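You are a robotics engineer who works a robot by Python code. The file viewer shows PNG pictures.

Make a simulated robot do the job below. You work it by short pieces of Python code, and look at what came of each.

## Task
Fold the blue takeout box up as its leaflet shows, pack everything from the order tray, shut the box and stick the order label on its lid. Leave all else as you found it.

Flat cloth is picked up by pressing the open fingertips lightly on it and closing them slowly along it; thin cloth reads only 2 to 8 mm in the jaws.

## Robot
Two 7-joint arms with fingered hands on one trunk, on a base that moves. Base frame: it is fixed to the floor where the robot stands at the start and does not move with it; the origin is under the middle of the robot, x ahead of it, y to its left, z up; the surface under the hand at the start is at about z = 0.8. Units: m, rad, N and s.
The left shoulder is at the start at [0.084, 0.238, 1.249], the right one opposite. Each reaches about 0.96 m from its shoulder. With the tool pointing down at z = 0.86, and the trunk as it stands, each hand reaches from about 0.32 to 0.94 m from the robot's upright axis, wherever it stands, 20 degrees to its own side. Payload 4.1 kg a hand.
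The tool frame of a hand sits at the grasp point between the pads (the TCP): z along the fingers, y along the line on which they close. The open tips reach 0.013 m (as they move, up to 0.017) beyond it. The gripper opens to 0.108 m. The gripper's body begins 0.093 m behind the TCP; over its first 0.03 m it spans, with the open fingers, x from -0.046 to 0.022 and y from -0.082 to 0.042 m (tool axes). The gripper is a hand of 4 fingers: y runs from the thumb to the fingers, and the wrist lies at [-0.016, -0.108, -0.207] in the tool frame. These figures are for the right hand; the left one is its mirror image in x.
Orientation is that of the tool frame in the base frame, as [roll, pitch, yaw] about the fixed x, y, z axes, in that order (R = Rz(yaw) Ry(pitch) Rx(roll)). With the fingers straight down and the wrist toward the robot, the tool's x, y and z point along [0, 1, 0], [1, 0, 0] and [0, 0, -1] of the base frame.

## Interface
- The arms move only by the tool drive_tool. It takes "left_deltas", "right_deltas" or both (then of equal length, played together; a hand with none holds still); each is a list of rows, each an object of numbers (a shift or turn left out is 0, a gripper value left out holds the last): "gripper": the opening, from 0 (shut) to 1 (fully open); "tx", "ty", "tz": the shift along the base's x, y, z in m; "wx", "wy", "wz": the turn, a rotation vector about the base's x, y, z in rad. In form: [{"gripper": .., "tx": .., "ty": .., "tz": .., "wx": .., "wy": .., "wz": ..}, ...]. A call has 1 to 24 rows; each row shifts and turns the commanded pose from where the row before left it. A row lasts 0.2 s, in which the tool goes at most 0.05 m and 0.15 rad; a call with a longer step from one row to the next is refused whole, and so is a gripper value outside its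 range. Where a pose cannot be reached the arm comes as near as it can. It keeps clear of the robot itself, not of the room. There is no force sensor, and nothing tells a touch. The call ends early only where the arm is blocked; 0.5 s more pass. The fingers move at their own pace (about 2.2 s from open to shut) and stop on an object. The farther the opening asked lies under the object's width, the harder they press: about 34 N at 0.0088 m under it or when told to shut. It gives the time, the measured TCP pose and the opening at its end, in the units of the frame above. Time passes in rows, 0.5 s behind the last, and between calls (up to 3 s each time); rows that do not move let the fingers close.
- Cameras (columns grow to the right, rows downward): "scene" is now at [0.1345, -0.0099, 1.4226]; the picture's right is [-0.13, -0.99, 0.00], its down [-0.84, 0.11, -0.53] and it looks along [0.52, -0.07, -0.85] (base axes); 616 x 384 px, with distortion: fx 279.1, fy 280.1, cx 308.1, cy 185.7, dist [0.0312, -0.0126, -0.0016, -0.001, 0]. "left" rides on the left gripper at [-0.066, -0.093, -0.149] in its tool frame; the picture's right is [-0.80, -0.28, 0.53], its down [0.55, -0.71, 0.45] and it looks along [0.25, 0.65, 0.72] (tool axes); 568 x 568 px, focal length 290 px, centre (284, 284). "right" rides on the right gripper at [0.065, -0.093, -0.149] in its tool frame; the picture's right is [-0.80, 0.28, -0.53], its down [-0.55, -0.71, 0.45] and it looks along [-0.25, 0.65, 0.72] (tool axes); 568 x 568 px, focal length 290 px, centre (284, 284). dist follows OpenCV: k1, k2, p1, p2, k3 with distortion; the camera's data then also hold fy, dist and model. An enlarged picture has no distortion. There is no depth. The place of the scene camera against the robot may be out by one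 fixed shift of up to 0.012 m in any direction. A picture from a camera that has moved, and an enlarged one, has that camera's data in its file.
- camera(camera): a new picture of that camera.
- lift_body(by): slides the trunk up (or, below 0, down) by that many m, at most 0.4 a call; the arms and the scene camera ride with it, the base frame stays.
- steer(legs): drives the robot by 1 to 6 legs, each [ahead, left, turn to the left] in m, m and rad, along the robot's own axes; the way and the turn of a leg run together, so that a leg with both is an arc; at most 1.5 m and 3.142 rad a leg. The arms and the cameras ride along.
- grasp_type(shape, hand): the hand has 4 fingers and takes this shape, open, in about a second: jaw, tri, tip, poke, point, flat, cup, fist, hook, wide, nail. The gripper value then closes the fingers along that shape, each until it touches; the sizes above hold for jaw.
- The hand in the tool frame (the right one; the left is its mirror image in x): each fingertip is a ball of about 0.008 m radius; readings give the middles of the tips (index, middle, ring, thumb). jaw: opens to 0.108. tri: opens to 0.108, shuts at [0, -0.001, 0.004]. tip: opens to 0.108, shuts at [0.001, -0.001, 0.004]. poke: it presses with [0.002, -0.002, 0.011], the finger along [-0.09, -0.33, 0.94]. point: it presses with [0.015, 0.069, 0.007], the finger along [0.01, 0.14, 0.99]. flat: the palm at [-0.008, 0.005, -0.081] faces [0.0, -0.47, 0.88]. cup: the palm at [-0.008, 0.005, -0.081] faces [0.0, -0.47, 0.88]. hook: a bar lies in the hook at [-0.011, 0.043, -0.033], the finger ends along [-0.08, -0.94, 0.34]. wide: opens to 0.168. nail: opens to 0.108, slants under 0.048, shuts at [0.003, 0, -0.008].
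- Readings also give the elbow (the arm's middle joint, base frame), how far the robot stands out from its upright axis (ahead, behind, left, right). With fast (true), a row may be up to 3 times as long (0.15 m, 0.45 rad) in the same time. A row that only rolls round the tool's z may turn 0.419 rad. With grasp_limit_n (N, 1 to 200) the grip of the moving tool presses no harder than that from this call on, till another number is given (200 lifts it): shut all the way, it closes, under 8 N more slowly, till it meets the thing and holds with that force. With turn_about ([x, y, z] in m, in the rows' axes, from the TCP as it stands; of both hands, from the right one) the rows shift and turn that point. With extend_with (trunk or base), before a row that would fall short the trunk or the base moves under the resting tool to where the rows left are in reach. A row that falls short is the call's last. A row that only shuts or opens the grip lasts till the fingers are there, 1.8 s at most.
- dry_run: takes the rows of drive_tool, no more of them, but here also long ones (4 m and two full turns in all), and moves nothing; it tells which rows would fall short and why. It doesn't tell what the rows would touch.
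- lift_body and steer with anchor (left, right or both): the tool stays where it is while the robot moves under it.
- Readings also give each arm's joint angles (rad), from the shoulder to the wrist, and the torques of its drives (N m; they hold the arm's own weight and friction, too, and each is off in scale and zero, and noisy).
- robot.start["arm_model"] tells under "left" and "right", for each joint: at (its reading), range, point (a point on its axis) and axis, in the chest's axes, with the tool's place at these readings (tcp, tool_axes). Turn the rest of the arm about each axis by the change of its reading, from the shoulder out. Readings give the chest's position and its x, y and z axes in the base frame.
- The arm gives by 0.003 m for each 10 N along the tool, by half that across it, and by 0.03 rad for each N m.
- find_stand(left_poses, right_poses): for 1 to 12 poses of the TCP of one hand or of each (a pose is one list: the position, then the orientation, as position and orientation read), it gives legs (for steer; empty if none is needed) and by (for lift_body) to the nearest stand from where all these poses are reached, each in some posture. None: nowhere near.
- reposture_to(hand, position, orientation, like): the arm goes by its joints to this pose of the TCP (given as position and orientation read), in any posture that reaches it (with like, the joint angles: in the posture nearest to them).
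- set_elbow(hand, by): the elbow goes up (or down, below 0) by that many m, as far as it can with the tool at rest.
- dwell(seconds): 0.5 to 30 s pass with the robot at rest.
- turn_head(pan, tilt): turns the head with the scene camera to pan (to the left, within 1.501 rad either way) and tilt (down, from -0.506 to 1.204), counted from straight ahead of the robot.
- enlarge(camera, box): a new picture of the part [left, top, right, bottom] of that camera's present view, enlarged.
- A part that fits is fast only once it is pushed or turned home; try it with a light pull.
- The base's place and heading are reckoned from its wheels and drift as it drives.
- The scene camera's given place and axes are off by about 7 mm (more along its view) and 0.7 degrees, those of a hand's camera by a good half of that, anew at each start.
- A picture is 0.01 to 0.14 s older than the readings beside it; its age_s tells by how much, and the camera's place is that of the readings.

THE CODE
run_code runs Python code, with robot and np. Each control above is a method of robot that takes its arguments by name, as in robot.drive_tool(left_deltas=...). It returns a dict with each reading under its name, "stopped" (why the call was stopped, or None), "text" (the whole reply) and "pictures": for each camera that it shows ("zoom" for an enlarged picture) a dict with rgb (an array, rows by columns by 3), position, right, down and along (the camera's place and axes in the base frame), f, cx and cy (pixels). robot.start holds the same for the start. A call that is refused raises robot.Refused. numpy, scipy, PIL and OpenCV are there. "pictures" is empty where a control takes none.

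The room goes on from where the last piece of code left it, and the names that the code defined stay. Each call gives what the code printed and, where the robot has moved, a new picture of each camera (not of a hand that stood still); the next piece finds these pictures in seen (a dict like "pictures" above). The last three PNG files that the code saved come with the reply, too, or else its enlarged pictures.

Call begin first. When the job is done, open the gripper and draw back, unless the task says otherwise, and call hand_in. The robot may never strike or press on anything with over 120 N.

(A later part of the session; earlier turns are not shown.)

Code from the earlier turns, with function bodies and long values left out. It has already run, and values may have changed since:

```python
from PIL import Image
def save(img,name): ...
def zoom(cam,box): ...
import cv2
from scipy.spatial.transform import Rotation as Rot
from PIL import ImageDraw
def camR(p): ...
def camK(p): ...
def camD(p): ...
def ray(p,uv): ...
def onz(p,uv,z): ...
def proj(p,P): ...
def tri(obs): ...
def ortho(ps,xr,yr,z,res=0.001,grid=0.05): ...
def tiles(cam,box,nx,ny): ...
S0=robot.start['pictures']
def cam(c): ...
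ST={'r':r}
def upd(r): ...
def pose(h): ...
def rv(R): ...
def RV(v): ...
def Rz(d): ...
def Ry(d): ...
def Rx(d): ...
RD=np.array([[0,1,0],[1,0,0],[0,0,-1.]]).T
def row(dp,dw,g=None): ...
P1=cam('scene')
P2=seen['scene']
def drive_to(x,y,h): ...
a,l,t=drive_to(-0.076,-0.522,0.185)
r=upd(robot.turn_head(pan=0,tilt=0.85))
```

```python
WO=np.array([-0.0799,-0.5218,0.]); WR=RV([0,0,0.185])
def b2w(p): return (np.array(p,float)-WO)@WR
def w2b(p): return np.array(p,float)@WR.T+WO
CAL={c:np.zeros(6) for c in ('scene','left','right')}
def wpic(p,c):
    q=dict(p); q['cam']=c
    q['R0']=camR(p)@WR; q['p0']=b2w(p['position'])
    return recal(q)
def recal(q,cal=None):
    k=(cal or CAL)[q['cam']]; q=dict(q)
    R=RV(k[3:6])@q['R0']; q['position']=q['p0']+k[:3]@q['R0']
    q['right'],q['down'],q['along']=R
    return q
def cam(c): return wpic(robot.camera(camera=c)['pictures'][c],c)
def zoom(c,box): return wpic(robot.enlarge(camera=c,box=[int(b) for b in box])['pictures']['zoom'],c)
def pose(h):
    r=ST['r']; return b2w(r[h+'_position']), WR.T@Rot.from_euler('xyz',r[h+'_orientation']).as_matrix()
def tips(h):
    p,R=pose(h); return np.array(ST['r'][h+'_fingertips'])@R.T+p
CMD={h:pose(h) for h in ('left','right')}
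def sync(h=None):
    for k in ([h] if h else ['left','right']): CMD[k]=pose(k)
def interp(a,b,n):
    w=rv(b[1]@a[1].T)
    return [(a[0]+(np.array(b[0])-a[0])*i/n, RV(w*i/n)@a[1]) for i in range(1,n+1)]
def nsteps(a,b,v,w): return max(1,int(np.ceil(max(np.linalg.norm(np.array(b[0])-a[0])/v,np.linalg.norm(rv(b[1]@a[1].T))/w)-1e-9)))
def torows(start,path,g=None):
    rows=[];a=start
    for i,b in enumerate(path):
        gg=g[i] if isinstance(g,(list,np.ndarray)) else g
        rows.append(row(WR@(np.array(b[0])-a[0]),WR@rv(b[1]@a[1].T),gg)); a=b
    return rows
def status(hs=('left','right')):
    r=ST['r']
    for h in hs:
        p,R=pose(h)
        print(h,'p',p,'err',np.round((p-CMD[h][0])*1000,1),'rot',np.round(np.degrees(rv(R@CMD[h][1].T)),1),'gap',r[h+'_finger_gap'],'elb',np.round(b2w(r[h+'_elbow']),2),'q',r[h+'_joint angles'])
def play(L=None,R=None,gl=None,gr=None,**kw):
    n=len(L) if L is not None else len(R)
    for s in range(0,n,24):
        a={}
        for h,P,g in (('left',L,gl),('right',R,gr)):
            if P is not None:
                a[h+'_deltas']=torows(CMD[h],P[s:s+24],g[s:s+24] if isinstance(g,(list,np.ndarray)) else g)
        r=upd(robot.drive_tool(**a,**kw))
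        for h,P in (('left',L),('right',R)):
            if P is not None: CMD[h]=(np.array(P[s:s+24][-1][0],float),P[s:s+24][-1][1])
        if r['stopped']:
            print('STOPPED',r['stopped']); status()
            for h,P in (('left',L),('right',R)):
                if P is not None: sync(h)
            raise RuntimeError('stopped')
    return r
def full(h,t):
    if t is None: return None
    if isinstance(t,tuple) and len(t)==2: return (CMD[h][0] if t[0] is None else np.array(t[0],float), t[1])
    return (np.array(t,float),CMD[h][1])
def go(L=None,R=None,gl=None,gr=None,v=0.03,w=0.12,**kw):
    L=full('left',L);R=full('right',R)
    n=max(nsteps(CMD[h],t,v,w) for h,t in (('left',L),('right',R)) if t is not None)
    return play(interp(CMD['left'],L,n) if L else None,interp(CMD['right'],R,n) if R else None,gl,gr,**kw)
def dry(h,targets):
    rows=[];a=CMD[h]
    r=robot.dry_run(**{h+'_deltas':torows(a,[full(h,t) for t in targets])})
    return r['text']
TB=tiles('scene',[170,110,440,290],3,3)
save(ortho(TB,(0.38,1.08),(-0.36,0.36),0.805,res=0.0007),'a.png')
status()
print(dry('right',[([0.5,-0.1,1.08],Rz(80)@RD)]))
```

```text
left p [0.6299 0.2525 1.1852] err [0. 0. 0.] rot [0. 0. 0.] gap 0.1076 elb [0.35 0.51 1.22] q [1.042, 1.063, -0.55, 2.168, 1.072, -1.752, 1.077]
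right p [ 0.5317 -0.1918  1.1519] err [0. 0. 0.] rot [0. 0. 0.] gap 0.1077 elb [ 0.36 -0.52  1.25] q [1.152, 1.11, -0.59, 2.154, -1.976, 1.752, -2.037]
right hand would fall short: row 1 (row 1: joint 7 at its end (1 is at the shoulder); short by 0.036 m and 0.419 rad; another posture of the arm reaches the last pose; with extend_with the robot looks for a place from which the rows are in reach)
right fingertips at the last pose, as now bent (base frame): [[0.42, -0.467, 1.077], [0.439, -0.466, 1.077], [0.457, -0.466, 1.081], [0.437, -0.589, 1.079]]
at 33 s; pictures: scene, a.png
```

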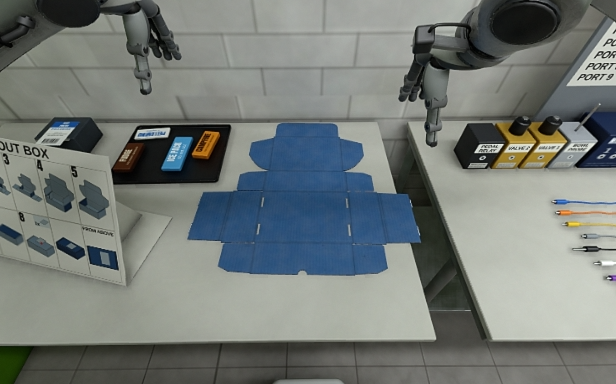

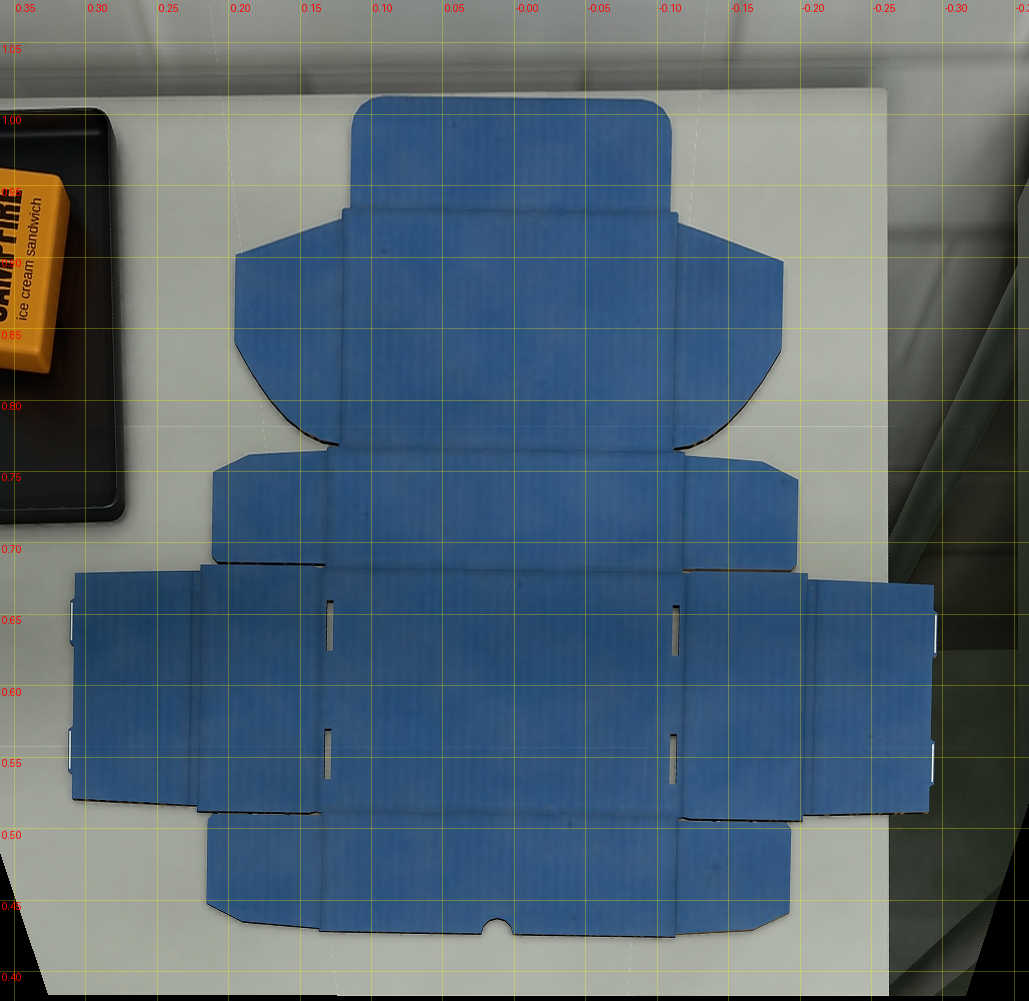

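```python
AM=robot.start['arm_model']
def chest():
    r=ST['r']; A=np.array(r['chest axes']).T; U,_,Vt=np.linalg.svd(A)
    return b2w(r['chest position']), WR.T@(U@Vt)
def _rod(a,t):
    K=np.array([[0,-a[2],a[1]],[a[2],0,-a[0]],[-a[1],a[0],0]]); return np.eye(3)+np.sin(t)*K+(1-np.cos(t))*K@K
AMn={h:dict(at=np.array(m['at']),rng=np.array(m['range']),pt=np.array(m['point']),ax=np.array(m['axis'])/np.linalg.norm(m['axis'],axis=1,keepdims=True),tcp=np.array(m['tcp']),ta=Rot.from_matrix(np.array(m['tool_axes']).T).as_matrix()) for h,m in AM.items()}
def fk(h,q,ch=None):
    m=AMn[h]; t,R=ch or chest(); pts=[];axs=[]
    for i in range(7):
        pts.append(R@m['pt'][i]+t); axs.append(R@m['ax'][i])
        Ri=_rod(m['ax'][i],q[i]-m['at'][i]); t=t+R@(m['pt'][i]-Ri@m['pt'][i]); R=R@Ri
    return R@m['tcp']+t, R@m['ta'], np.array(pts), np.array(axs)
def ik(h,T,q0=None,ch=None,it=80,center=0.02):
    m=AMn[h]; ch=ch or chest()
    q=np.array(ST['r'][h+'_joint angles'] if q0 is None else q0,float)
    lo=m['rng'][:,0]+0.03; hi=m['rng'][:,1]-0.03; mid=(lo+hi)/2; half=(hi-lo)/2
    for k in range(it):
        p,R,P,A=fk(h,q,ch)
        e=np.r_[np.array(T[0])-p,0.3*rv(T[1]@R.T)]
        J=np.vstack([np.cross(A,p-P).T,0.3*A.T])
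        w=np.ones(7)
        for _ in range(2):
            Jw=J*w; Ji=Jw.T@np.linalg.inv(Jw@Jw.T+1e-4*np.eye(6))
            dq=w*(Ji@e)
            if k<it-10: dq+=w*((np.eye(7)-Ji@Jw)@(-center*8*((q-mid)/half)**5))
            blocked=((q<=lo+1e-6)&(dq<0))|((q>=hi-1e-6)&(dq>0))
            if not blocked.any(): break
            w[blocked]=0
        n=np.abs(dq).max()
        if n>0.25: dq*=0.25/n
        q=np.clip(q+dq,lo,hi)
        if n<2e-4: break
    p,R,P,A=fk(h,q,ch)
    return q,np.linalg.norm(np.array(T[0])-p),np.linalg.norm(rv(T[1]@R.T)),P
for h in ('left','right'):
    p,R,P,A=fk(h,ST['r'][h+'_joint angles']); print(h,p-pose(h)[0],rv(R@pose(h)[1].T)); print(P)
for yaw in (-120,-90,-60,-30,0,30,45,60,90,120):
    for h,y in (('left',0.1),('right',-0.1)):
        q,ep,er,P=ik(h,([0.55,y,0.85],Rz(yaw)@RD)); print(yaw,h,np.round(q,2),round(ep,3),round(er,2),np.round(P[3],2))
```

```text
left [-0.0044 -0.0007  0.0029] [-0.0014 -0.0045 -0.0023]
[[0.0738 0.1644 1.2476]
 [0.0926 0.2348 1.2579]
 [0.1643 0.3231 1.2414]
 [0.3549 0.5124 1.2158]
 [0.4121 0.4317 1.2645]
 [0.5169 0.2683 1.3947]
 [0.5501 0.2682 1.3509]]
right [-0.0035  0.0004  0.0016] [-0.0009 -0.0025  0.0006]
[[ 0.0739 -0.1669  1.2476]
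 [ 0.0938 -0.2367  1.26  ]
 [ 0.1662 -0.3256  1.2538]
 [ 0.3573 -0.5162  1.2537]
 [ 0.4117 -0.4342  1.3034]
 [ 0.4197 -0.2076  1.3602]
 [ 0.4529 -0.2076  1.3163]]
-120 left [ 0.93  0.76 -1.05  1.73  1.75 -1.25 -1.13] 0.0 0.0 [0.38 0.43 1.11]
-120 right [ 1.52  0.4  -1.92  1.21 -1.34  1.61 -0.01] 0.0 0.0 [ 0.48 -0.25  1.24]
-90 left [ 0.78  0.83 -0.99  1.93  1.4  -1.02 -0.53] 0.0 0.0 [0.34 0.47 1.08]
-90 right [ 1.58  0.4  -1.94  1.4  -1.59  1.54 -0.27] 0.0 0.0 [ 0.48 -0.25  1.26]
-60 left [ 0.66  0.84 -1.01  2.08  0.87 -0.97  0.2 ] 0.0 0.0 [0.31 0.48 1.05]
-60 right [ 1.6   0.45 -1.95  1.62 -1.89  1.45 -0.5 ] 0.0 0.0 [ 0.48 -0.26  1.28]
-30 left [ 0.63  0.8  -1.1   2.13  0.41 -1.17  0.9 ] 0.0 0.0 [0.3  0.47 1.04]
-30 right [ 1.56  0.57 -1.9   1.83 -2.23  1.36 -0.81] 0.0 0.0 [ 0.47 -0.31  1.28]
0 left [ 0.72  0.72 -1.24  2.13  0.24 -1.52  1.49] 0.0 0.0 [0.33 0.44 1.04]
0 right [ 1.34  0.78 -1.65  1.96 -2.5   1.22 -1.39] 0.0 0.0 [ 0.44 -0.4   1.23]
30 left [ 0.94  0.64 -1.45  2.09  0.43 -1.82  2.13] 0.0 0.0 [0.39 0.4  1.08]
30 right [ 1.18  0.92 -1.49  1.92 -2.41  0.84 -2.08] 0.0 0.0 [ 0.4  -0.46  1.2 ]
45 left [ 1.14  0.62 -1.62  2.06  0.71 -1.84  2.53] 0.0 0.0 [0.43 0.37 1.14]
45 right [ 1.36  0.93 -1.74  1.84 -2.25  0.51 -2.31] 0.0 0.0 [ 0.42 -0.45  1.25]
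60 left [ 1.25  0.57 -1.68  2.    0.95 -1.85  2.82] 0.0 0.0 [0.45 0.34 1.17]
60 right [ 1.69  0.77 -2.21  1.75 -2.21  0.08 -2.27] 0.0 0.0 [ 0.45 -0.37  1.34]
90 left [ 1.15  0.49 -1.45  1.73  1.16 -1.98  2.97] 0.026 0.1 [0.44 0.32 1.13]
90 right [ 1.83  0.55 -2.46  1.59 -2.53 -0.41 -2.17] 0.0 0.0 [ 0.46 -0.28  1.37]
120 left [ 1.28  0.21 -1.5   0.97  1.52 -1.98  2.97] 0.079 0.23 [0.46 0.2  1.14]
120 right [ 1.84  0.4  -2.54  1.42 -2.74 -0.77 -2.31] 0.0 0.0 [ 0.47 -0.23  1.36]
at 33 s; pictures: none, as the robot has not moved
```

```python
def repost(h,T,like=None):
    a=dict(hand=h,position=[float(x) for x in w2b(T[0])],orientation=[float(x) for x in Rot.from_matrix(WR@T[1]).as_euler('xyz')])
    if like is not None: a['like']=[float(x) for x in like]
    r=upd(robot.reposture_to(**a)); CMD[h]=(np.array(T[0],float),T[1])
    if r['stopped']: print('STOPPED',r['stopped']); sync(h)
    return r
def shape(h,s):
    r=upd(robot.grasp_type(shape=s,hand=h))
    if r['stopped']: print('STOPPED',r['stopped'])
    return r
def head(pan,tilt): return upd(robot.turn_head(pan=pan,tilt=tilt))
Tg=([0.55,-0.08,1.12],Rz(90)@RD)
q,ep,er,P=ik('right',Tg,q0=[1.04,1.06,-0.55,2.17,1.07,-1.75,1.08]); print(q,ep,er,P[3])
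r=repost('right',Tg,q); status(); print(r['text'])
head(-0.2,0.5)
```

```text
[ 1.2232  0.9815 -0.842   2.0716  1.8044 -1.2197 -0.2537] 9.221873322134267e-09 3.2196384179102095e-08 [ 0.3951 -0.4748  1.2445]
left p [0.6299 0.2529 1.1852] err [-0.   0.3  0. ] rot [0. 0. 0.] gap 0.1076 elb [0.35 0.51 1.22] q [1.054, 1.065, -0.546, 2.164, 1.084, -1.759, 1.077]
right p [ 0.5489 -0.0796  1.1197] err [-1.1  0.4 -0.3] rot [ 0.  -0.1 -0.3] gap 0.1078 elb [ 0.39 -0.47  1.24] q [1.229, 0.99, -0.827, 2.089, 1.806, -1.225, -0.234]
clock: 37.9
left_position: [0.4927, -0.1574, 1.1852]
left_orientation: [-3.139, 0.0, 1.758]
left_finger_gap: 0.1076
left_shape: jaw
left_fingertips: [[-0.0085, 0.0612, 0.004], [0.0109, 0.0626, 0.0046], [0.0275, 0.0617, -0.0004], [0.0066, -0.0611, 0.0023]]
left_joint angles: [1.054, 1.065, -0.546, 2.164, 1.084, -1.759, 1.077]
left_joint torques: [19.27, 8.17, 8.09, 0.75, -1.43, 0.22, 0.3]
left_elbow: [0.1742, 0.047, 1.2159]
right_position: [0.4743, -0.4991, 1.1197]
right_orientation: [3.141, 0.002, -2.962]
right_finger_gap: 0.1078
right_shape: jaw
right_fingertips: [[0.009, 0.0603, 0.0039], [-0.0099, 0.0621, 0.0043], [-0.0275, 0.0618, 0.0001], [-0.0075, -0.0613, 0.002]]
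right_joint angles: [1.229, 0.99, -0.827, 2.089, 1.806, -1.225, -0.234]
right_joint torques: [19.84, 8.98, 7.38, -0.13, -0.63, 0.56, 0.1]
right_elbow: [0.395, -0.9153, 1.2426]
trunk travel left (down, up): [-0.755, 0.185]
robot x, y, heading: [-0.0798, -0.5218, 0.185]
stands out: [0.708, 0.289, 0.593, 0.551]
chest position: [-0.0715, -0.5206, 1.2411]
chest axes: [[0.9829, 0.1842, -0.0042], [-0.1842, 0.9829, -0.0003], [0.0041, 0.0011, 1.0]]
head pan, tilt: [0.0, 0.85]
at 39 s; pictures: scene, right
```

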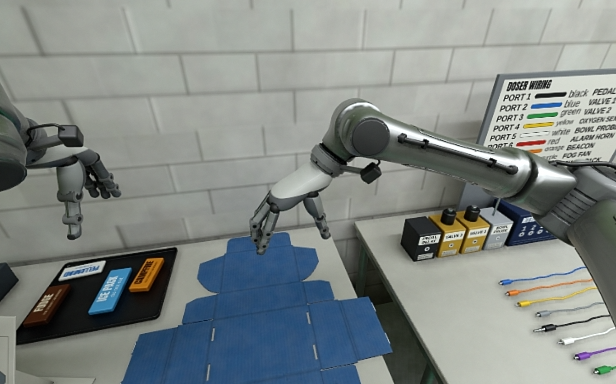

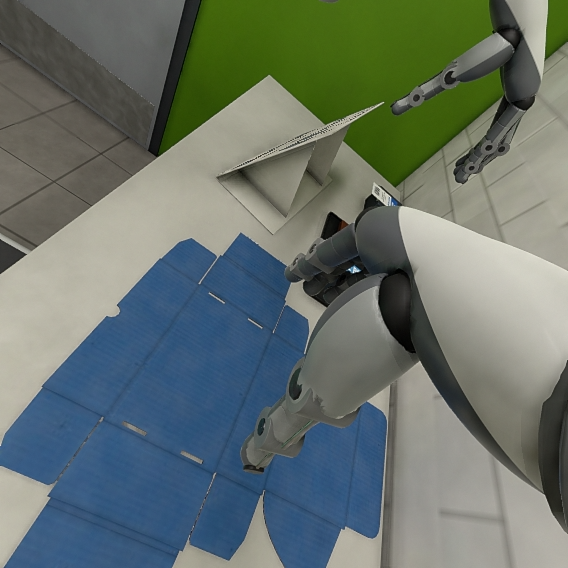

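```python
def planeview(ps,O,ex,ey,xr,yr,res=0.0005,grid=0.02):
    # picture right = ex, picture down = ey
    if isinstance(ps,dict): ps=[ps]
    xs=np.arange(xr[0],xr[1],res); ys=np.arange(yr[0],yr[1],res)
    X,Y=np.meshgrid(xs,ys)
    P=np.array(O)+X.reshape(-1,1)*np.array(ex)+Y.reshape(-1,1)*np.array(ey)
    out=np.zeros(X.shape+(3,),np.uint8)
    for p in ps:
        uv=proj(p,P).astype(np.float32); u=uv[:,0].reshape(X.shape); v=uv[:,1].reshape(X.shape)
        h,w=p['rgb'].shape[:2]; m=(u>=0)&(u<w-1)&(v>=0)&(v<h-1)
        out[m]=cv2.remap(np.ascontiguousarray(p['rgb']),u,v,cv2.INTER_CUBIC)[m]
    I=Image.fromarray(out); D=ImageDraw.Draw(I,'RGBA')
    if grid:
        for x in np.arange(np.ceil(xr[0]/grid)*grid,xr[1],grid):
            c=(x-xr[0])/res; D.line([(c,0),(c,I.height)],fill=(255,255,0,70)); D.text((c+2,2),'%d'%round(x*1000),fill=(255,0,0,255))
        for y in np.arange(np.ceil(yr[0]/grid)*grid,yr[1],grid):
            c=(y-yr[0])/res; D.line([(0,c),(I.width,c)],fill=(255,255,0,70)); D.text((2,c),'%d'%round(y*1000),fill=(255,0,0,255))
    return np.array(I)
def grip(h,g,n=1,**kw):
    r=upd(robot.drive_tool(**{h+'_deltas':[{'gripper':float(g)}]*n},**kw))
    if r['stopped']: print('STOPPED',r['stopped'])
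    return r
def zoomat(c,P,half,base=None):
    b=base or cam(c); u,v=proj(b,P)[0]; H,Wd=b['rgb'].shape[:2]
    hw=half; hh=half*H/Wd
    u=min(max(u,hw),Wd-hw); v=min(max(v,hh),H-hh)
    return zoom(c,[u-hw,v-hh,u+hw,v+hh])
go(R=([0.52,-0.03,1.15],Ry(32)@Rz(90)@RD)); status(['right'])
head(-0.1,0.5)
HV={}
def handview(name):
    p,R=pose('right'); z=zoomat('scene',p-0.06*R[:,2],115)
    im=planeview(z,p,-R[:,1],R[:,2],(-0.13,0.12),(-0.17,0.03),res=0.0006)
    I=Image.fromarray(im); D=ImageDraw.Draw(I); D.text((150,20),name,fill=(255,255,0))
    for t in ST['r']['right_fingertips']:
        c=((-t[1]+0.13)/0.0006,(t[2]+0.17)/0.0006); D.ellipse([c[0]-2,c[1]-2,c[0]+2,c[1]+2],fill=(255,0,0))
    print(name,ST['r']['right_finger_gap'],ST['r']['right_fingertips']); HV[name]=np.array(I); return HV[name]
ims=[handview('jaw1')]
grip('right',0.5,2); ims.append(handview('jaw.5'))
grip('right',0.0,3); ims.append(handview('jaw0'))
shape('right','nail'); ims.append(handview('nail1'))
grip('right',0.4,2); ims.append(handview('nail.4'))
grip('right',0.0,3); ims.append(handview('nail0'))
shape('right','tip'); grip('right',0.0,3); ims.append(handview('tip0'))
for s in ('poke','point','flat','hook','wide'):
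    shape('right',s); ims.append(handview(s))
def grid(ims,n): return np.vstack([np.hstack(ims[i:i+n]) for i in range(0,len(ims),n)])
save(grid(ims[:6],3),'a.png'); save(grid(ims[6:],3),'b.png')
```

```text
right p [ 0.5198 -0.0308  1.151 ] err [-0.2 -0.8  1. ] rot [-0.1 -0.   0. ] gap 0.1078 elb [ 0.44 -0.41  1.24] q [1.318, 0.782, -0.824, 1.73, 2.222, -1.449, -0.115]
jaw1 0.1078 [[0.009, 0.0603, 0.0039], [-0.0099, 0.0621, 0.0043], [-0.0275, 0.0618, 0.0001], [-0.0075, -0.0613, 0.002]]
jaw.5 0.0535 [[0.0082, 0.0342, 0.0044], [-0.0099, 0.0331, 0.0039], [-0.0273, 0.0352, -0.0001], [-0.0031, -0.0351, 0.0023]]
jaw0 0.0 [[0.0094, 0.0057, 0.0052], [-0.0101, -0.0063, -0.0017], [-0.0272, 0.0044, 0.0002], [0.003, 0.0008, -0.0002]]
nail1 0.1061 [[0.0007, 0.0573, 0.004], [-0.0098, -0.0066, -0.0488], [-0.0266, -0.0085, -0.0577], [-0.0071, -0.0579, 0.0032]]
nail.4 0.0418 [[0.0022, 0.0288, -0.0073], [-0.0095, -0.0037, -0.05], [-0.0273, -0.0081, -0.0609], [-0.001, -0.0295, -0.0091]]
nail0 0.0 [[0.0041, 0.0032, -0.0082], [-0.0093, -0.0038, -0.0565], [-0.0272, -0.0074, -0.0647], [0.003, -0.0065, -0.0096]]
tip0 0.0 [[0.0029, 0.0024, 0.0039], [-0.0085, -0.0043, -0.053], [-0.0266, -0.0081, -0.0621], [0.0012, -0.0076, 0.0026]]
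poke 0.0 [[0.002, 0.0041, 0.0034], [-0.0098, -0.0029, -0.049], [-0.0273, -0.0075, -0.0567], [0.0071, -0.0015, -0.043]]
point 0.0 [[0.0136, 0.0661, 0.0016], [-0.0108, -0.0078, -0.0551], [-0.0268, -0.0116, -0.0624], [0.0109, 0.036, -0.0286]]
flat 0.0 [[0.0127, 0.1027, -0.025], [-0.0125, 0.1061, -0.0139], [-0.0348, 0.0967, -0.0182], [0.0138, 0.0529, -0.0291]]
hook 0.0403 [[0.0086, 0.052, -0.0145], [-0.0109, 0.0447, -0.0081], [-0.0303, 0.0392, -0.0144], [0.012, 0.0442, -0.0211]]
wide 0.1573 [[0.009, 0.09, -0.0188], [-0.0091, 0.0862, -0.0161], [-0.0274, 0.0855, -0.0184], [-0.0103, -0.084, -0.0106]]
at 64 s; pictures: scene, right, a.png, b.png
```

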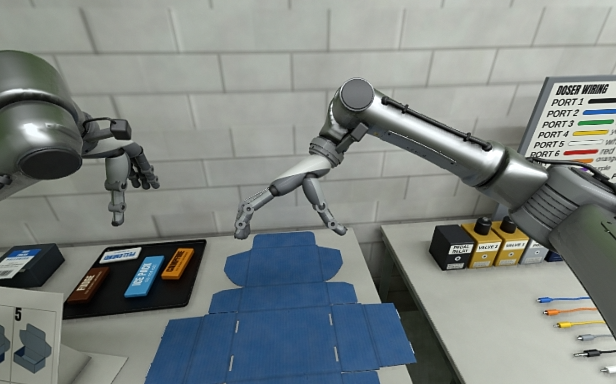

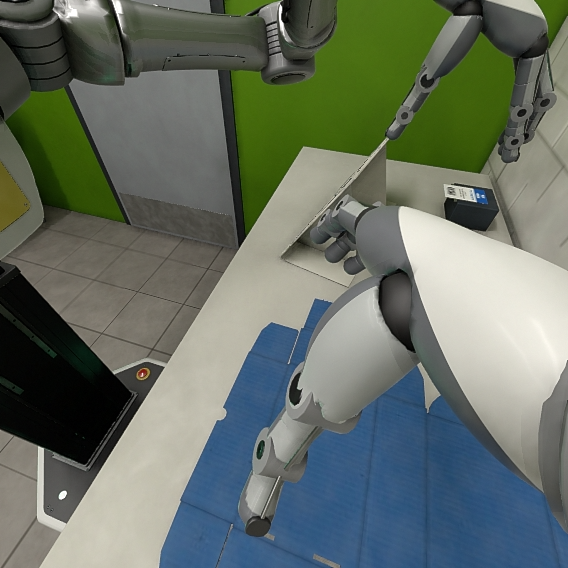

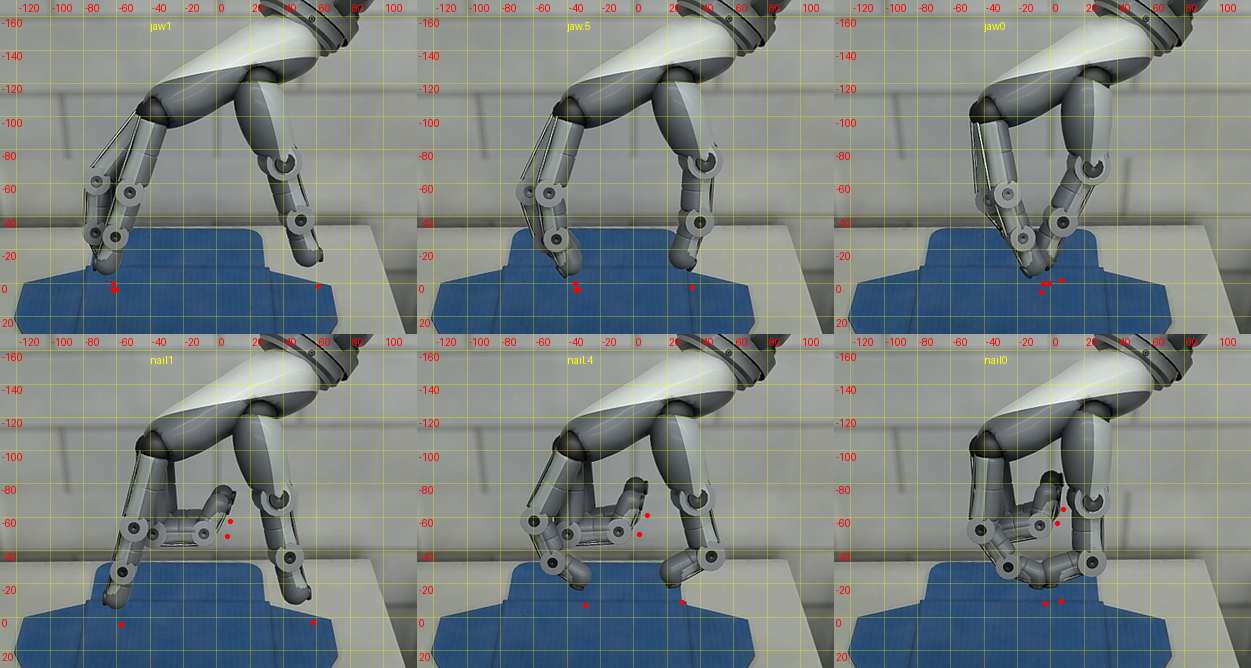

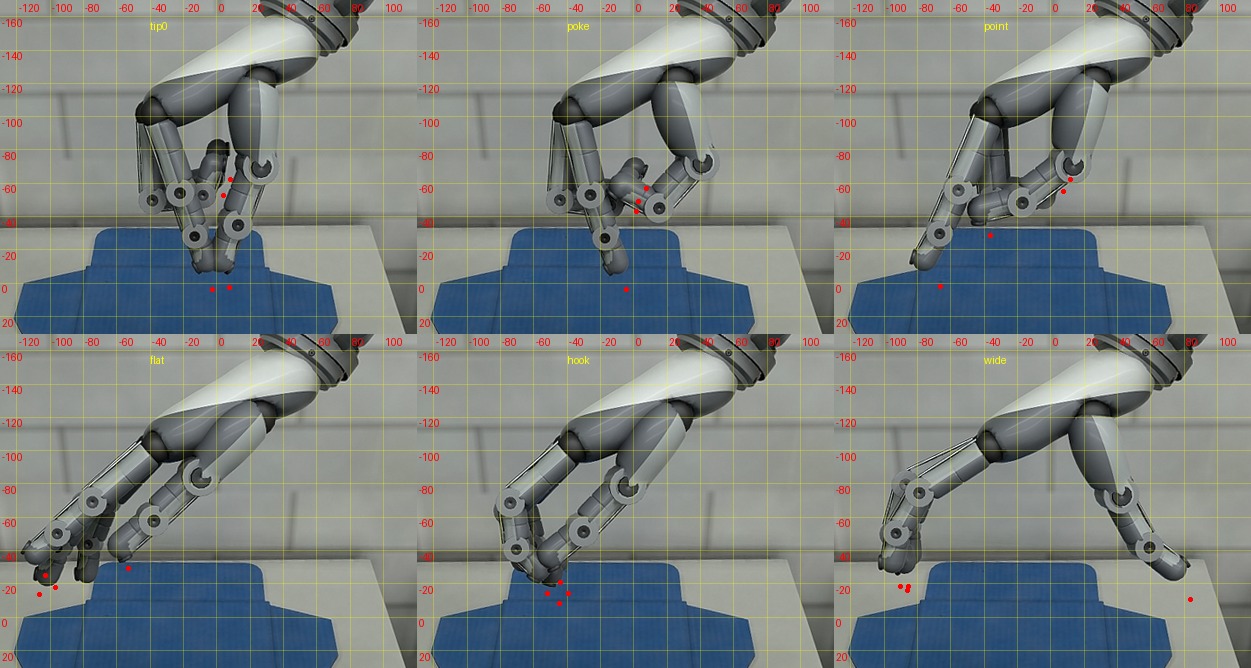

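```python
shape('right','poke'); shape('left','poke')
head(0,0.85)
LEAF=np.array([[0.407,0.406,0.81],[0.55,0.378,1.076],[0.643,0.79,1.076],[0.497,0.819,0.81]])
LP=np.array([LEAF[0]*(1-a)*(1-b)+LEAF[1]*a*(1-b)+LEAF[2]*a*b+LEAF[3]*(1-a)*b for a in np.linspace(0,1,20) for b in np.linspace(0,1,25)])
def armballs(h,q,ch=None):
    p,R,P,A=fk(h,q,ch); s=1 if h=='right' else -1
    B=[(P[2]+(P[3]-P[2])*t,0.065) for t in np.linspace(0,1,5)]+[(P[3]+(P[5]-P[3])*t,0.06-0.015*t) for t in np.linspace(0.1,1,8)]+[(P[6],0.045)]
    for c,rad in (([-0.015,-0.07,-0.155],0.04),([0.065,-0.093,-0.149],0.035),([-0.012,-0.02,-0.12],0.035),([-0.012,0.025,-0.1],0.035)):
        B.append((p+R@(np.array(c)*[s,1,1]),rad))
    return B
def leafclear(q,h='left',ch=None): return min(np.linalg.norm(LP-c,axis=1).min()-r for c,r in armballs(h,q,ch))
def armsclear(ql,qr): return min(np.linalg.norm(a-b)-r1-r2 for a,r1 in armballs('left',ql) for b,r2 in armballs('right',qr))
go(L=([0.52,0.33,1.25],RD))
VIEWS=[]
RP=[([0.6,-0.12,1.05],Rz(90)@RD),([0.55,-0.1,1.0],Rz(60)@Ry(15)@RD),([0.62,-0.2,1.0],Rz(20)@Ry(20)@RD),([0.5,-0.15,1.0],Rz(-20)@RD),([0.6,-0.1,1.08],Rz(-45)@Ry(20)@RD),([0.66,-0.12,1.05],Rz(0)@Ry(35)@RD),([0.72,-0.05,0.98],Rz(60)@Ry(20)@RD),([0.72,-0.12,1.0],Rz(100)@Ry(0)@RD),([0.55,-0.22,0.93],Rz(70)@Ry(-15)@RD)]
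q=ST['r']['right_joint angles']
for T in RP:
    q,ep,er,P=ik('right',T,q); print(np.round(q,2),round(ep,3),round(er,3),round(armsclear(ST['r']['left_joint angles'],q),2))
```

```text
[ 1.14  0.97 -0.9   1.9   1.79 -1.19 -0.49] 0.0 0.0 0.41
[ 1.27  0.98 -1.26  2.16  1.33 -1.15  0.43] 0.0 0.0 0.38
[ 1.33  1.08 -1.35  1.98  1.32 -1.21  0.88] 0.0 0.0 0.43
[ 1.    0.86 -1.18  2.48  0.67 -1.98  1.95] 0.012 0.014 0.34
[ 1.8   0.89 -1.64  2.01  1.57 -1.43  2.25] 0.0 0.0 0.31
[ 1.61  0.79 -1.49  1.55  1.72 -1.39  1.07] 0.0 0.0 0.37
[ 1.42  0.57 -1.29  1.34  1.52 -1.21 -0.01] 0.0 0.0 0.38
[ 1.24  0.67 -0.92  1.21  1.86 -1.4  -1.04] 0.0 0.0 0.47
[ 0.53  1.19 -0.69  2.11  1.63 -0.74 -0.5 ] 0.0 0.0 0.56
at 70 s; pictures: scene, right, left
```

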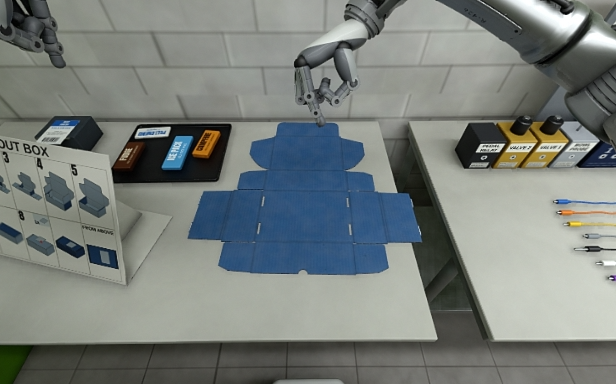

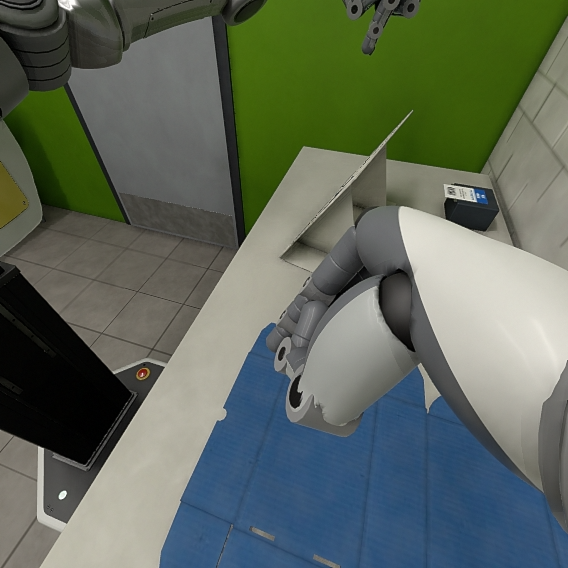

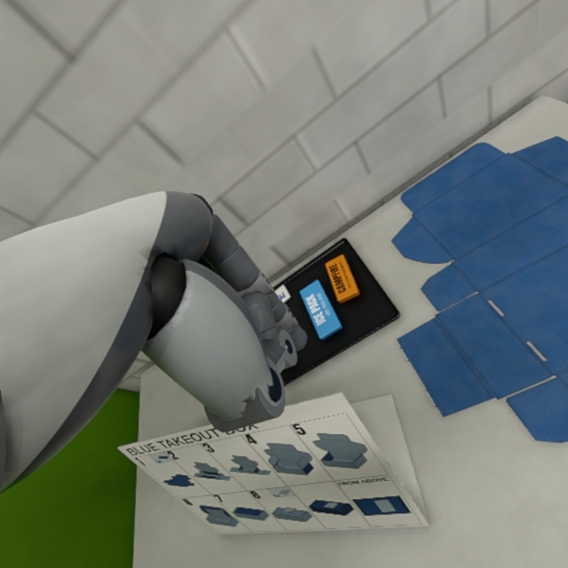

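```python
def lift(by,anchor=None):
    kw={'anchor':anchor} if anchor else {}
    r=upd(robot.lift_body(by=by,**kw))
    if r['stopped']: print('STOPPED',r['stopped'])
    for h in ('left','right'):
        if anchor not in (h,'both'): sync(h)
    return r
def dwell(s=0.5): return upd(robot.dwell(seconds=s))
lift(0.1); print(ST['r']['chest position'])
RP[3]=([0.56,-0.17,1.0],Rz(-15)@Ry(10)@RD); RP[4]=([0.62,-0.12,1.08],Rz(-30)@Ry(20)@RD)
ims=[]
for T in RP:
    go(R=T,v=0.04,w=0.14); dwell(0.5); status(['right'])
    p=cam('right'); p['tool']=pose('right'); p['tips']=tips('right'); VIEWS.append(p); ims.append(cv2.resize(p['rgb'],(400,400)))
    p['sz']=zoomat('scene',p['tips'][0],50)
save(grid(ims,3),'a.png')
```

```text
[-0.0718, -0.5189, 1.3416]
right p [ 0.5976 -0.1236  1.0521] err [-2.4 -3.6  2.1] rot [-0.1  0.  -0. ] gap 0.0 elb [ 0.37 -0.48  1.25] q [0.977, 0.922, -0.932, 1.895, 1.646, -1.117, -0.548]
right p [ 0.5487 -0.101   1.0016] err [-1.3 -1.   1.6] rot [-0.1  0.1  0.1] gap 0.0 elb [ 0.38 -0.46  1.22] q [0.958, 0.848, -1.133, 2.101, 1.082, -1.234, 0.353]
right p [ 0.6172 -0.2012  1.0014] err [-2.8 -1.2  1.4] rot [0.1 0.2 0. ] gap 0.0 elb [ 0.36 -0.49  1.23] q [0.922, 0.92, -1.042, 1.923, 1.037, -1.353, 0.794]
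right p [ 0.5592 -0.1723  1.002 ] err [-0.8 -2.3  2. ] rot [ 0.1 -0.   0.3] gap 0.0 elb [ 0.34 -0.48  1.18] q [0.785, 0.859, -1.065, 2.213, 0.618, -1.679, 1.602]
right p [ 0.6175 -0.1195  1.0828] err [-2.5  0.5  2.8] rot [0.2 0.1 0. ] gap 0.0 elb [ 0.42 -0.42  1.26] q [1.108, 0.757, -1.035, 1.97, 1.061, -1.792, 1.827]
right p [ 0.6596 -0.1201  1.053 ] err [-0.4 -0.1  3. ] rot [0.2 0.2 0.1] gap 0.0 elb [ 0.44 -0.38  1.27] q [1.171, 0.658, -1.045, 1.552, 1.292, -1.634, 1.056]
right p [ 0.7214 -0.0512  0.9808] err [ 1.4 -1.2  0.8] rot [-0.   0.2  0.1] gap 0.0 elb [ 0.45 -0.31  1.24] q [1.185, 0.468, -1.133, 1.274, 1.278, -1.239, -0.065]
right p [ 0.7185 -0.12    1.0018] err [-1.5 -0.   1.8] rot [ 0.1  0.  -0.1] gap 0.0 elb [ 0.44 -0.37  1.24] q [1.108, 0.597, -0.897, 1.164, 1.752, -1.337, -1.124]
right p [ 0.5498 -0.2224  0.933 ] err [-0.2 -2.4  3. ] rot [ 0.  -0.1 -0. ] gap 0.0 elb [ 0.22 -0.56  1.18] q [0.44, 1.089, -0.759, 1.979, 1.581, -0.674, -0.66]
at 92 s; pictures: scene, right, left, a.png
```

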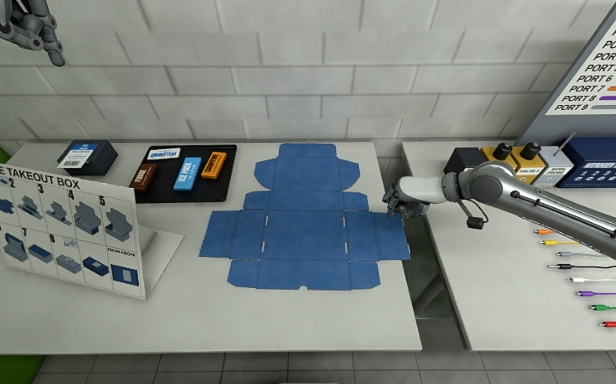

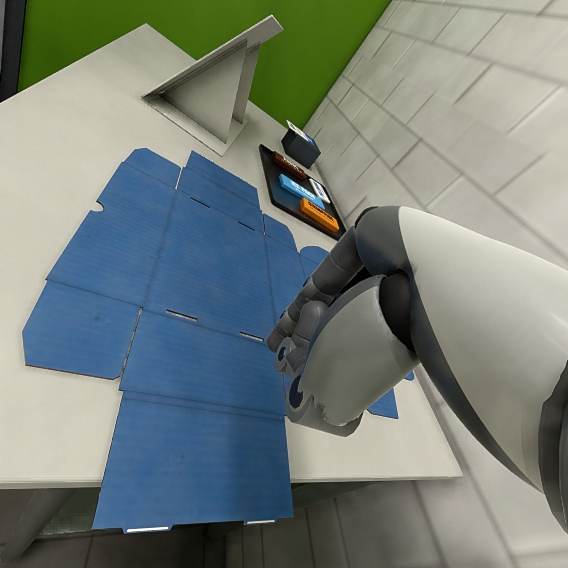

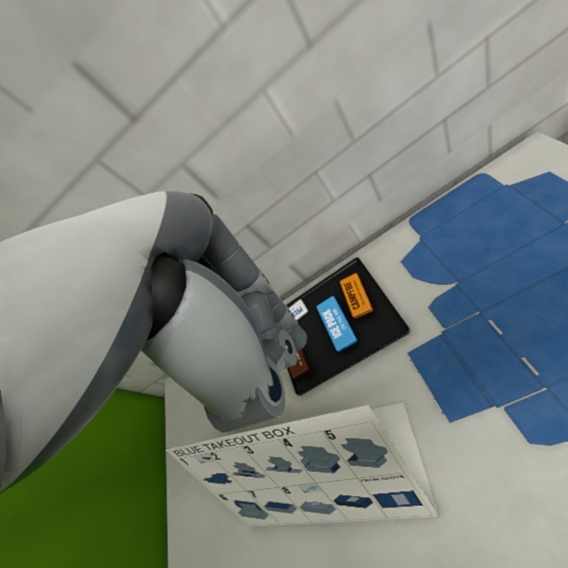

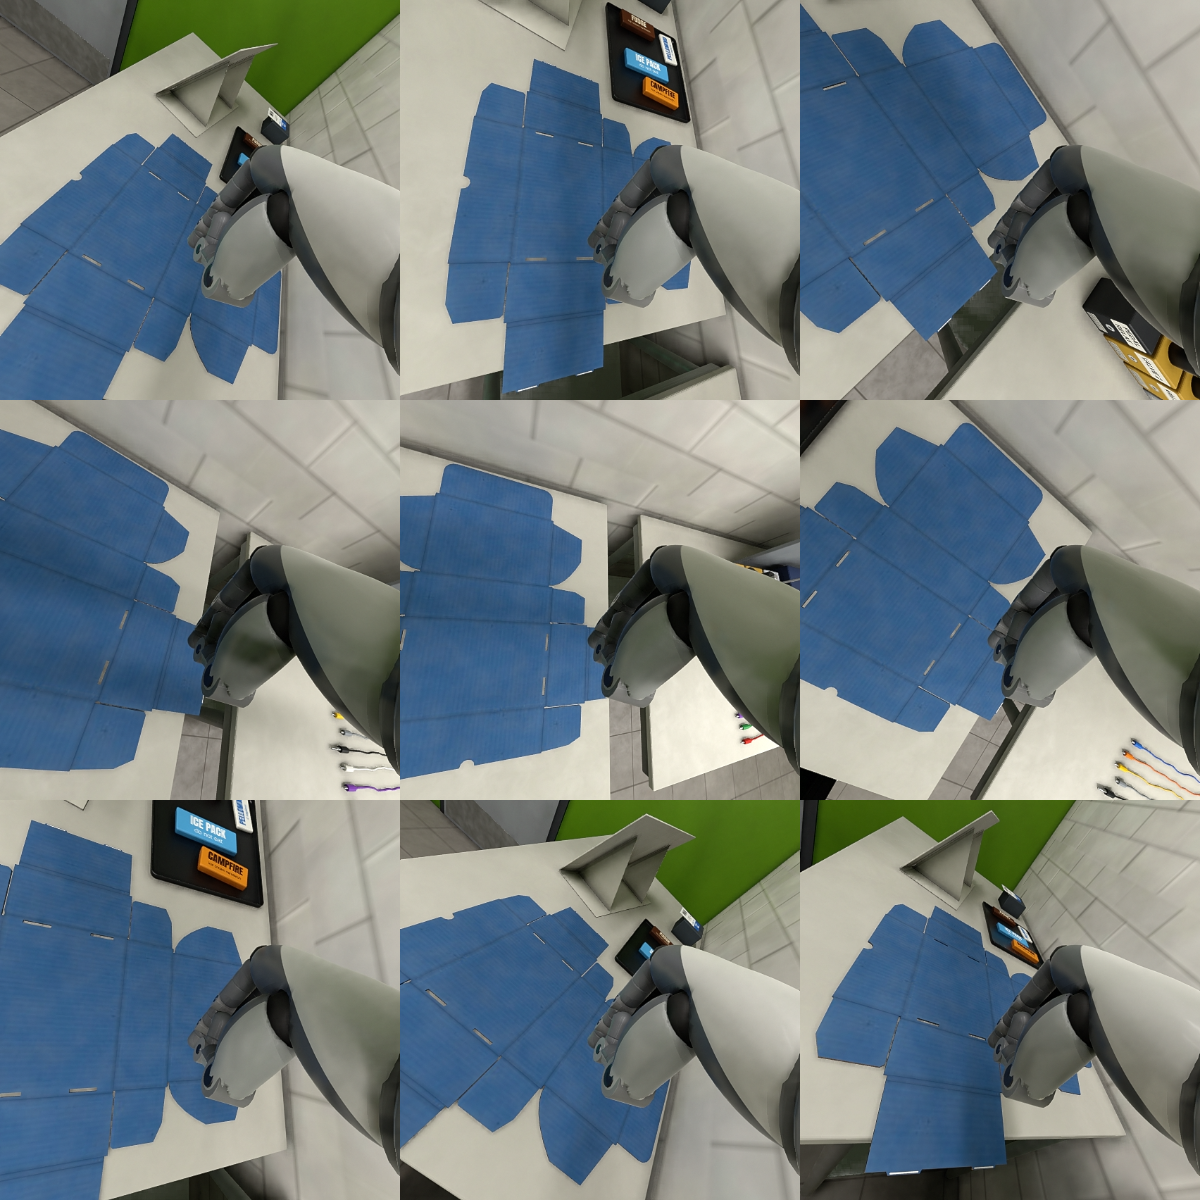

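```python
go(R=([0.5,-0.36,1.2],Rz(30)@RD),v=0.04)
def check(h,targets,q=None,verbose=True,start=None):
    q=np.array(ST['r'][h+'_joint angles']) if q is None else q; a=start or CMD[h]; out=[]
    o='left' if h=='right' else 'right'
    for T in targets:
        T=full(h,T); worst=[0,0,9,9]
        for S in interp(a,T,nsteps(a,T,0.04,0.2)):
            q,ep,er,P=ik(h,S,q,it=25,center=0.003)
            worst=[max(worst[0],ep),max(worst[1],er),min(worst[2],leafclear(q) if h=='left' else 9),min(worst[3],armsclear(*( (q,ST['r'][o+'_joint angles']) if h=='left' else (ST['r'][o+'_joint angles'],q))))]
        a=T; out.append(worst)
        if verbose: print(h,np.round(T[0],3),'q',np.round(q,2),'ep,er,leaf,arms',np.round(worst,3),'elb',np.round(P[3],2))
    return out
LPs=[([0.55,0.12,1.15],Rz(-40)@Ry(10)@RD),([0.58,0.1,1.1],Rz(-90)@RD),([0.55,0.08,1.05],Rz(-60)@Ry(15)@RD),([0.72,0.05,1.05],Rz(-65)@Ry(20)@RD),([0.64,0.12,1.08],Rz(0)@Ry(30)@RD),([0.6,0.1,1.08],Rz(25)@Ry(20)@RD),([0.55,0.05,1.0],Rz(0)@Ry(5)@RD),([0.52,0.05,1.0],Rz(-50)@Ry(-10)@RD)]
check('left',LPs)
```

```text
left [0.55 0.12 1.15] q [ 1.09  0.99 -0.93  2.27  1.19 -1.39  0.75] ep,er,leaf,arms [0.    0.    0.225 0.399] elb [0.37 0.49 1.3 ]
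left [0.58 0.1  1.1 ] q [ 1.05  0.94 -0.93  1.96  1.68 -1.13 -0.44] ep,er,leaf,arms [0.    0.    0.175 0.381] elb [0.38 0.47 1.28]
left [0.55 0.08 1.05] q [ 1.09  0.86 -1.16  2.11  1.18 -1.24  0.41] ep,er,leaf,arms [0.    0.    0.17  0.368] elb [0.4  0.45 1.27]
left [0.72 0.05 1.05] q [ 1.32  0.53 -1.2   1.3   1.45 -1.25 -0.14] ep,er,leaf,arms [0.    0.    0.167 0.367] elb [0.46 0.31 1.3 ]
left [0.64 0.12 1.08] q [ 1.33  0.8  -1.28  1.72  1.39 -1.45  1.19] ep,er,leaf,arms [0.    0.    0.183 0.352] elb [0.44 0.4  1.33]
left [0.6  0.1  1.08] q [ 1.35  0.84 -1.38  2.01  1.19 -1.52  1.91] ep,er,leaf,arms [0.    0.    0.213 0.324] elb [0.43 0.42 1.34]
left [0.55 0.05 1.  ] q [ 1.23  0.75 -1.61  2.18  0.61 -1.42  1.86] ep,er,leaf,arms [0.    0.    0.173 0.302] elb [0.43 0.4  1.28]
left [0.52 0.05 1.  ] q [ 1.1   0.99 -1.67  2.22  0.2  -0.68  1.24] ep,er,leaf,arms [0.    0.    0.167 0.33 ] elb [0.37 0.49 1.28]
at 94 s; pictures: scene, right
```

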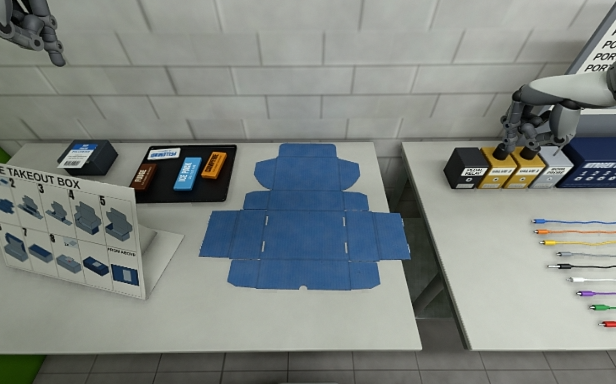

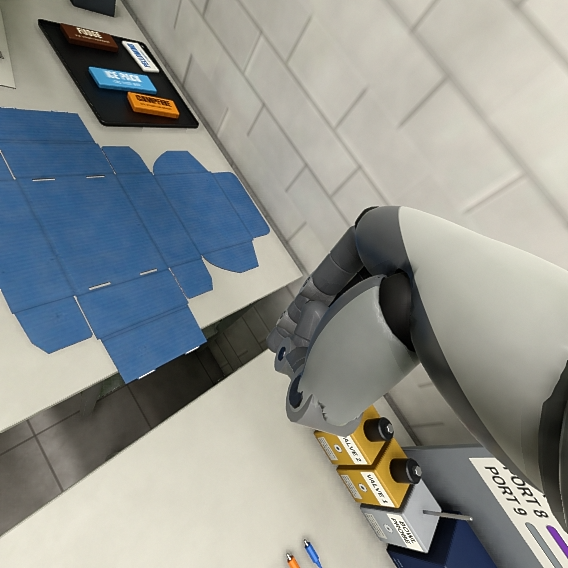

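```python
p=cam('right'); p['tool']=pose('right'); VIEWS.append(p)
for pan,tilt in ((0,0.85),(0.3,0.7),(-0.3,1.0),(0,1.1),(0,0.6)):
    head(pan,tilt); dwell(0.5); VIEWS.append(cam('scene'))
head(0,0.85); dwell(0.5)
TB=tiles('scene',[180,130,430,300],3,3)
ims=[]
for T in LPs:
    go(L=T,v=0.04,w=0.14); dwell(0.5); status(['left'])
    p=cam('left'); p['tool']=pose('left'); p['tips']=tips('left'); VIEWS.append(p); ims.append(cv2.resize(p['rgb'],(300,300)))
    p['sz']=zoomat('scene',p['tips'][0],50)
go(L=([0.5,0.2,1.15],Rz(-30)@RD),v=0.04)
save(grid(ims,4),'a.png')
save(ortho(TB,(0.38,1.08),(-0.36,0.36),0.805,res=0.0007),'b.png')
```

```text
left p [0.5521 0.1166 1.149 ] err [ 2.1 -3.4 -1. ] rot [ 0.1 -0.3 -0.3] gap 0.0 elb [0.38 0.47 1.25] q [0.972, 0.887, -0.768, 2.279, 1.147, -1.55, 0.705]
left p [0.5814 0.0981 1.0987] err [ 1.4 -1.9 -1.3] rot [-0.4  0.1 -0.1] gap 0.0 elb [0.37 0.46 1.22] q [0.916, 0.838, -0.723, 1.977, 1.581, -1.304, -0.428]
left p [0.5526 0.08   1.0494] err [ 2.6  0.  -0.6] rot [-0.1 -0.2 -0.1] gap 0.0 elb [0.38 0.43 1.2 ] q [0.923, 0.754, -0.93, 2.119, 1.112, -1.442, 0.333]
left p [0.7218 0.0502 1.0478] err [ 1.8  0.2 -2.2] rot [-0.3 -0.4 -0. ] gap 0.0 elb [0.46 0.31 1.25] q [1.203, 0.475, -0.976, 1.328, 1.272, -1.398, -0.152]
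left p [0.6414 0.1198 1.079 ] err [ 1.4 -0.2 -1. ] rot [ 0.2 -0.3 -0.2] gap 0.0 elb [0.42 0.39 1.24] q [1.082, 0.661, -0.888, 1.723, 1.155, -1.761, 1.108]
left p [0.5997 0.0996 1.08  ] err [-0.3 -0.4  0. ] rot [ 0.3 -0.3 -0.2] gap 0.0 elb [0.42 0.41 1.26] q [1.117, 0.749, -1.075, 2.019, 1.051, -1.772, 1.81]
left p [0.5512 0.0484 0.9992] err [ 1.2 -1.6 -0.8] rot [ 0.3 -0.2 -0.1] gap 0.0 elb [0.41 0.4  1.21] q [1.019, 0.691, -1.367, 2.178, 0.538, -1.595, 1.672]
left p [0.5219 0.0487 0.9997] err [ 1.9 -1.3 -0.3] rot [ 0.1 -0.3  0.2] gap 0.0 elb [0.35 0.49 1.24] q [0.949, 0.972, -1.491, 2.25, 0.283, -0.764, 1.058]
at 126 s; pictures: scene, left, a.png, b.png
```

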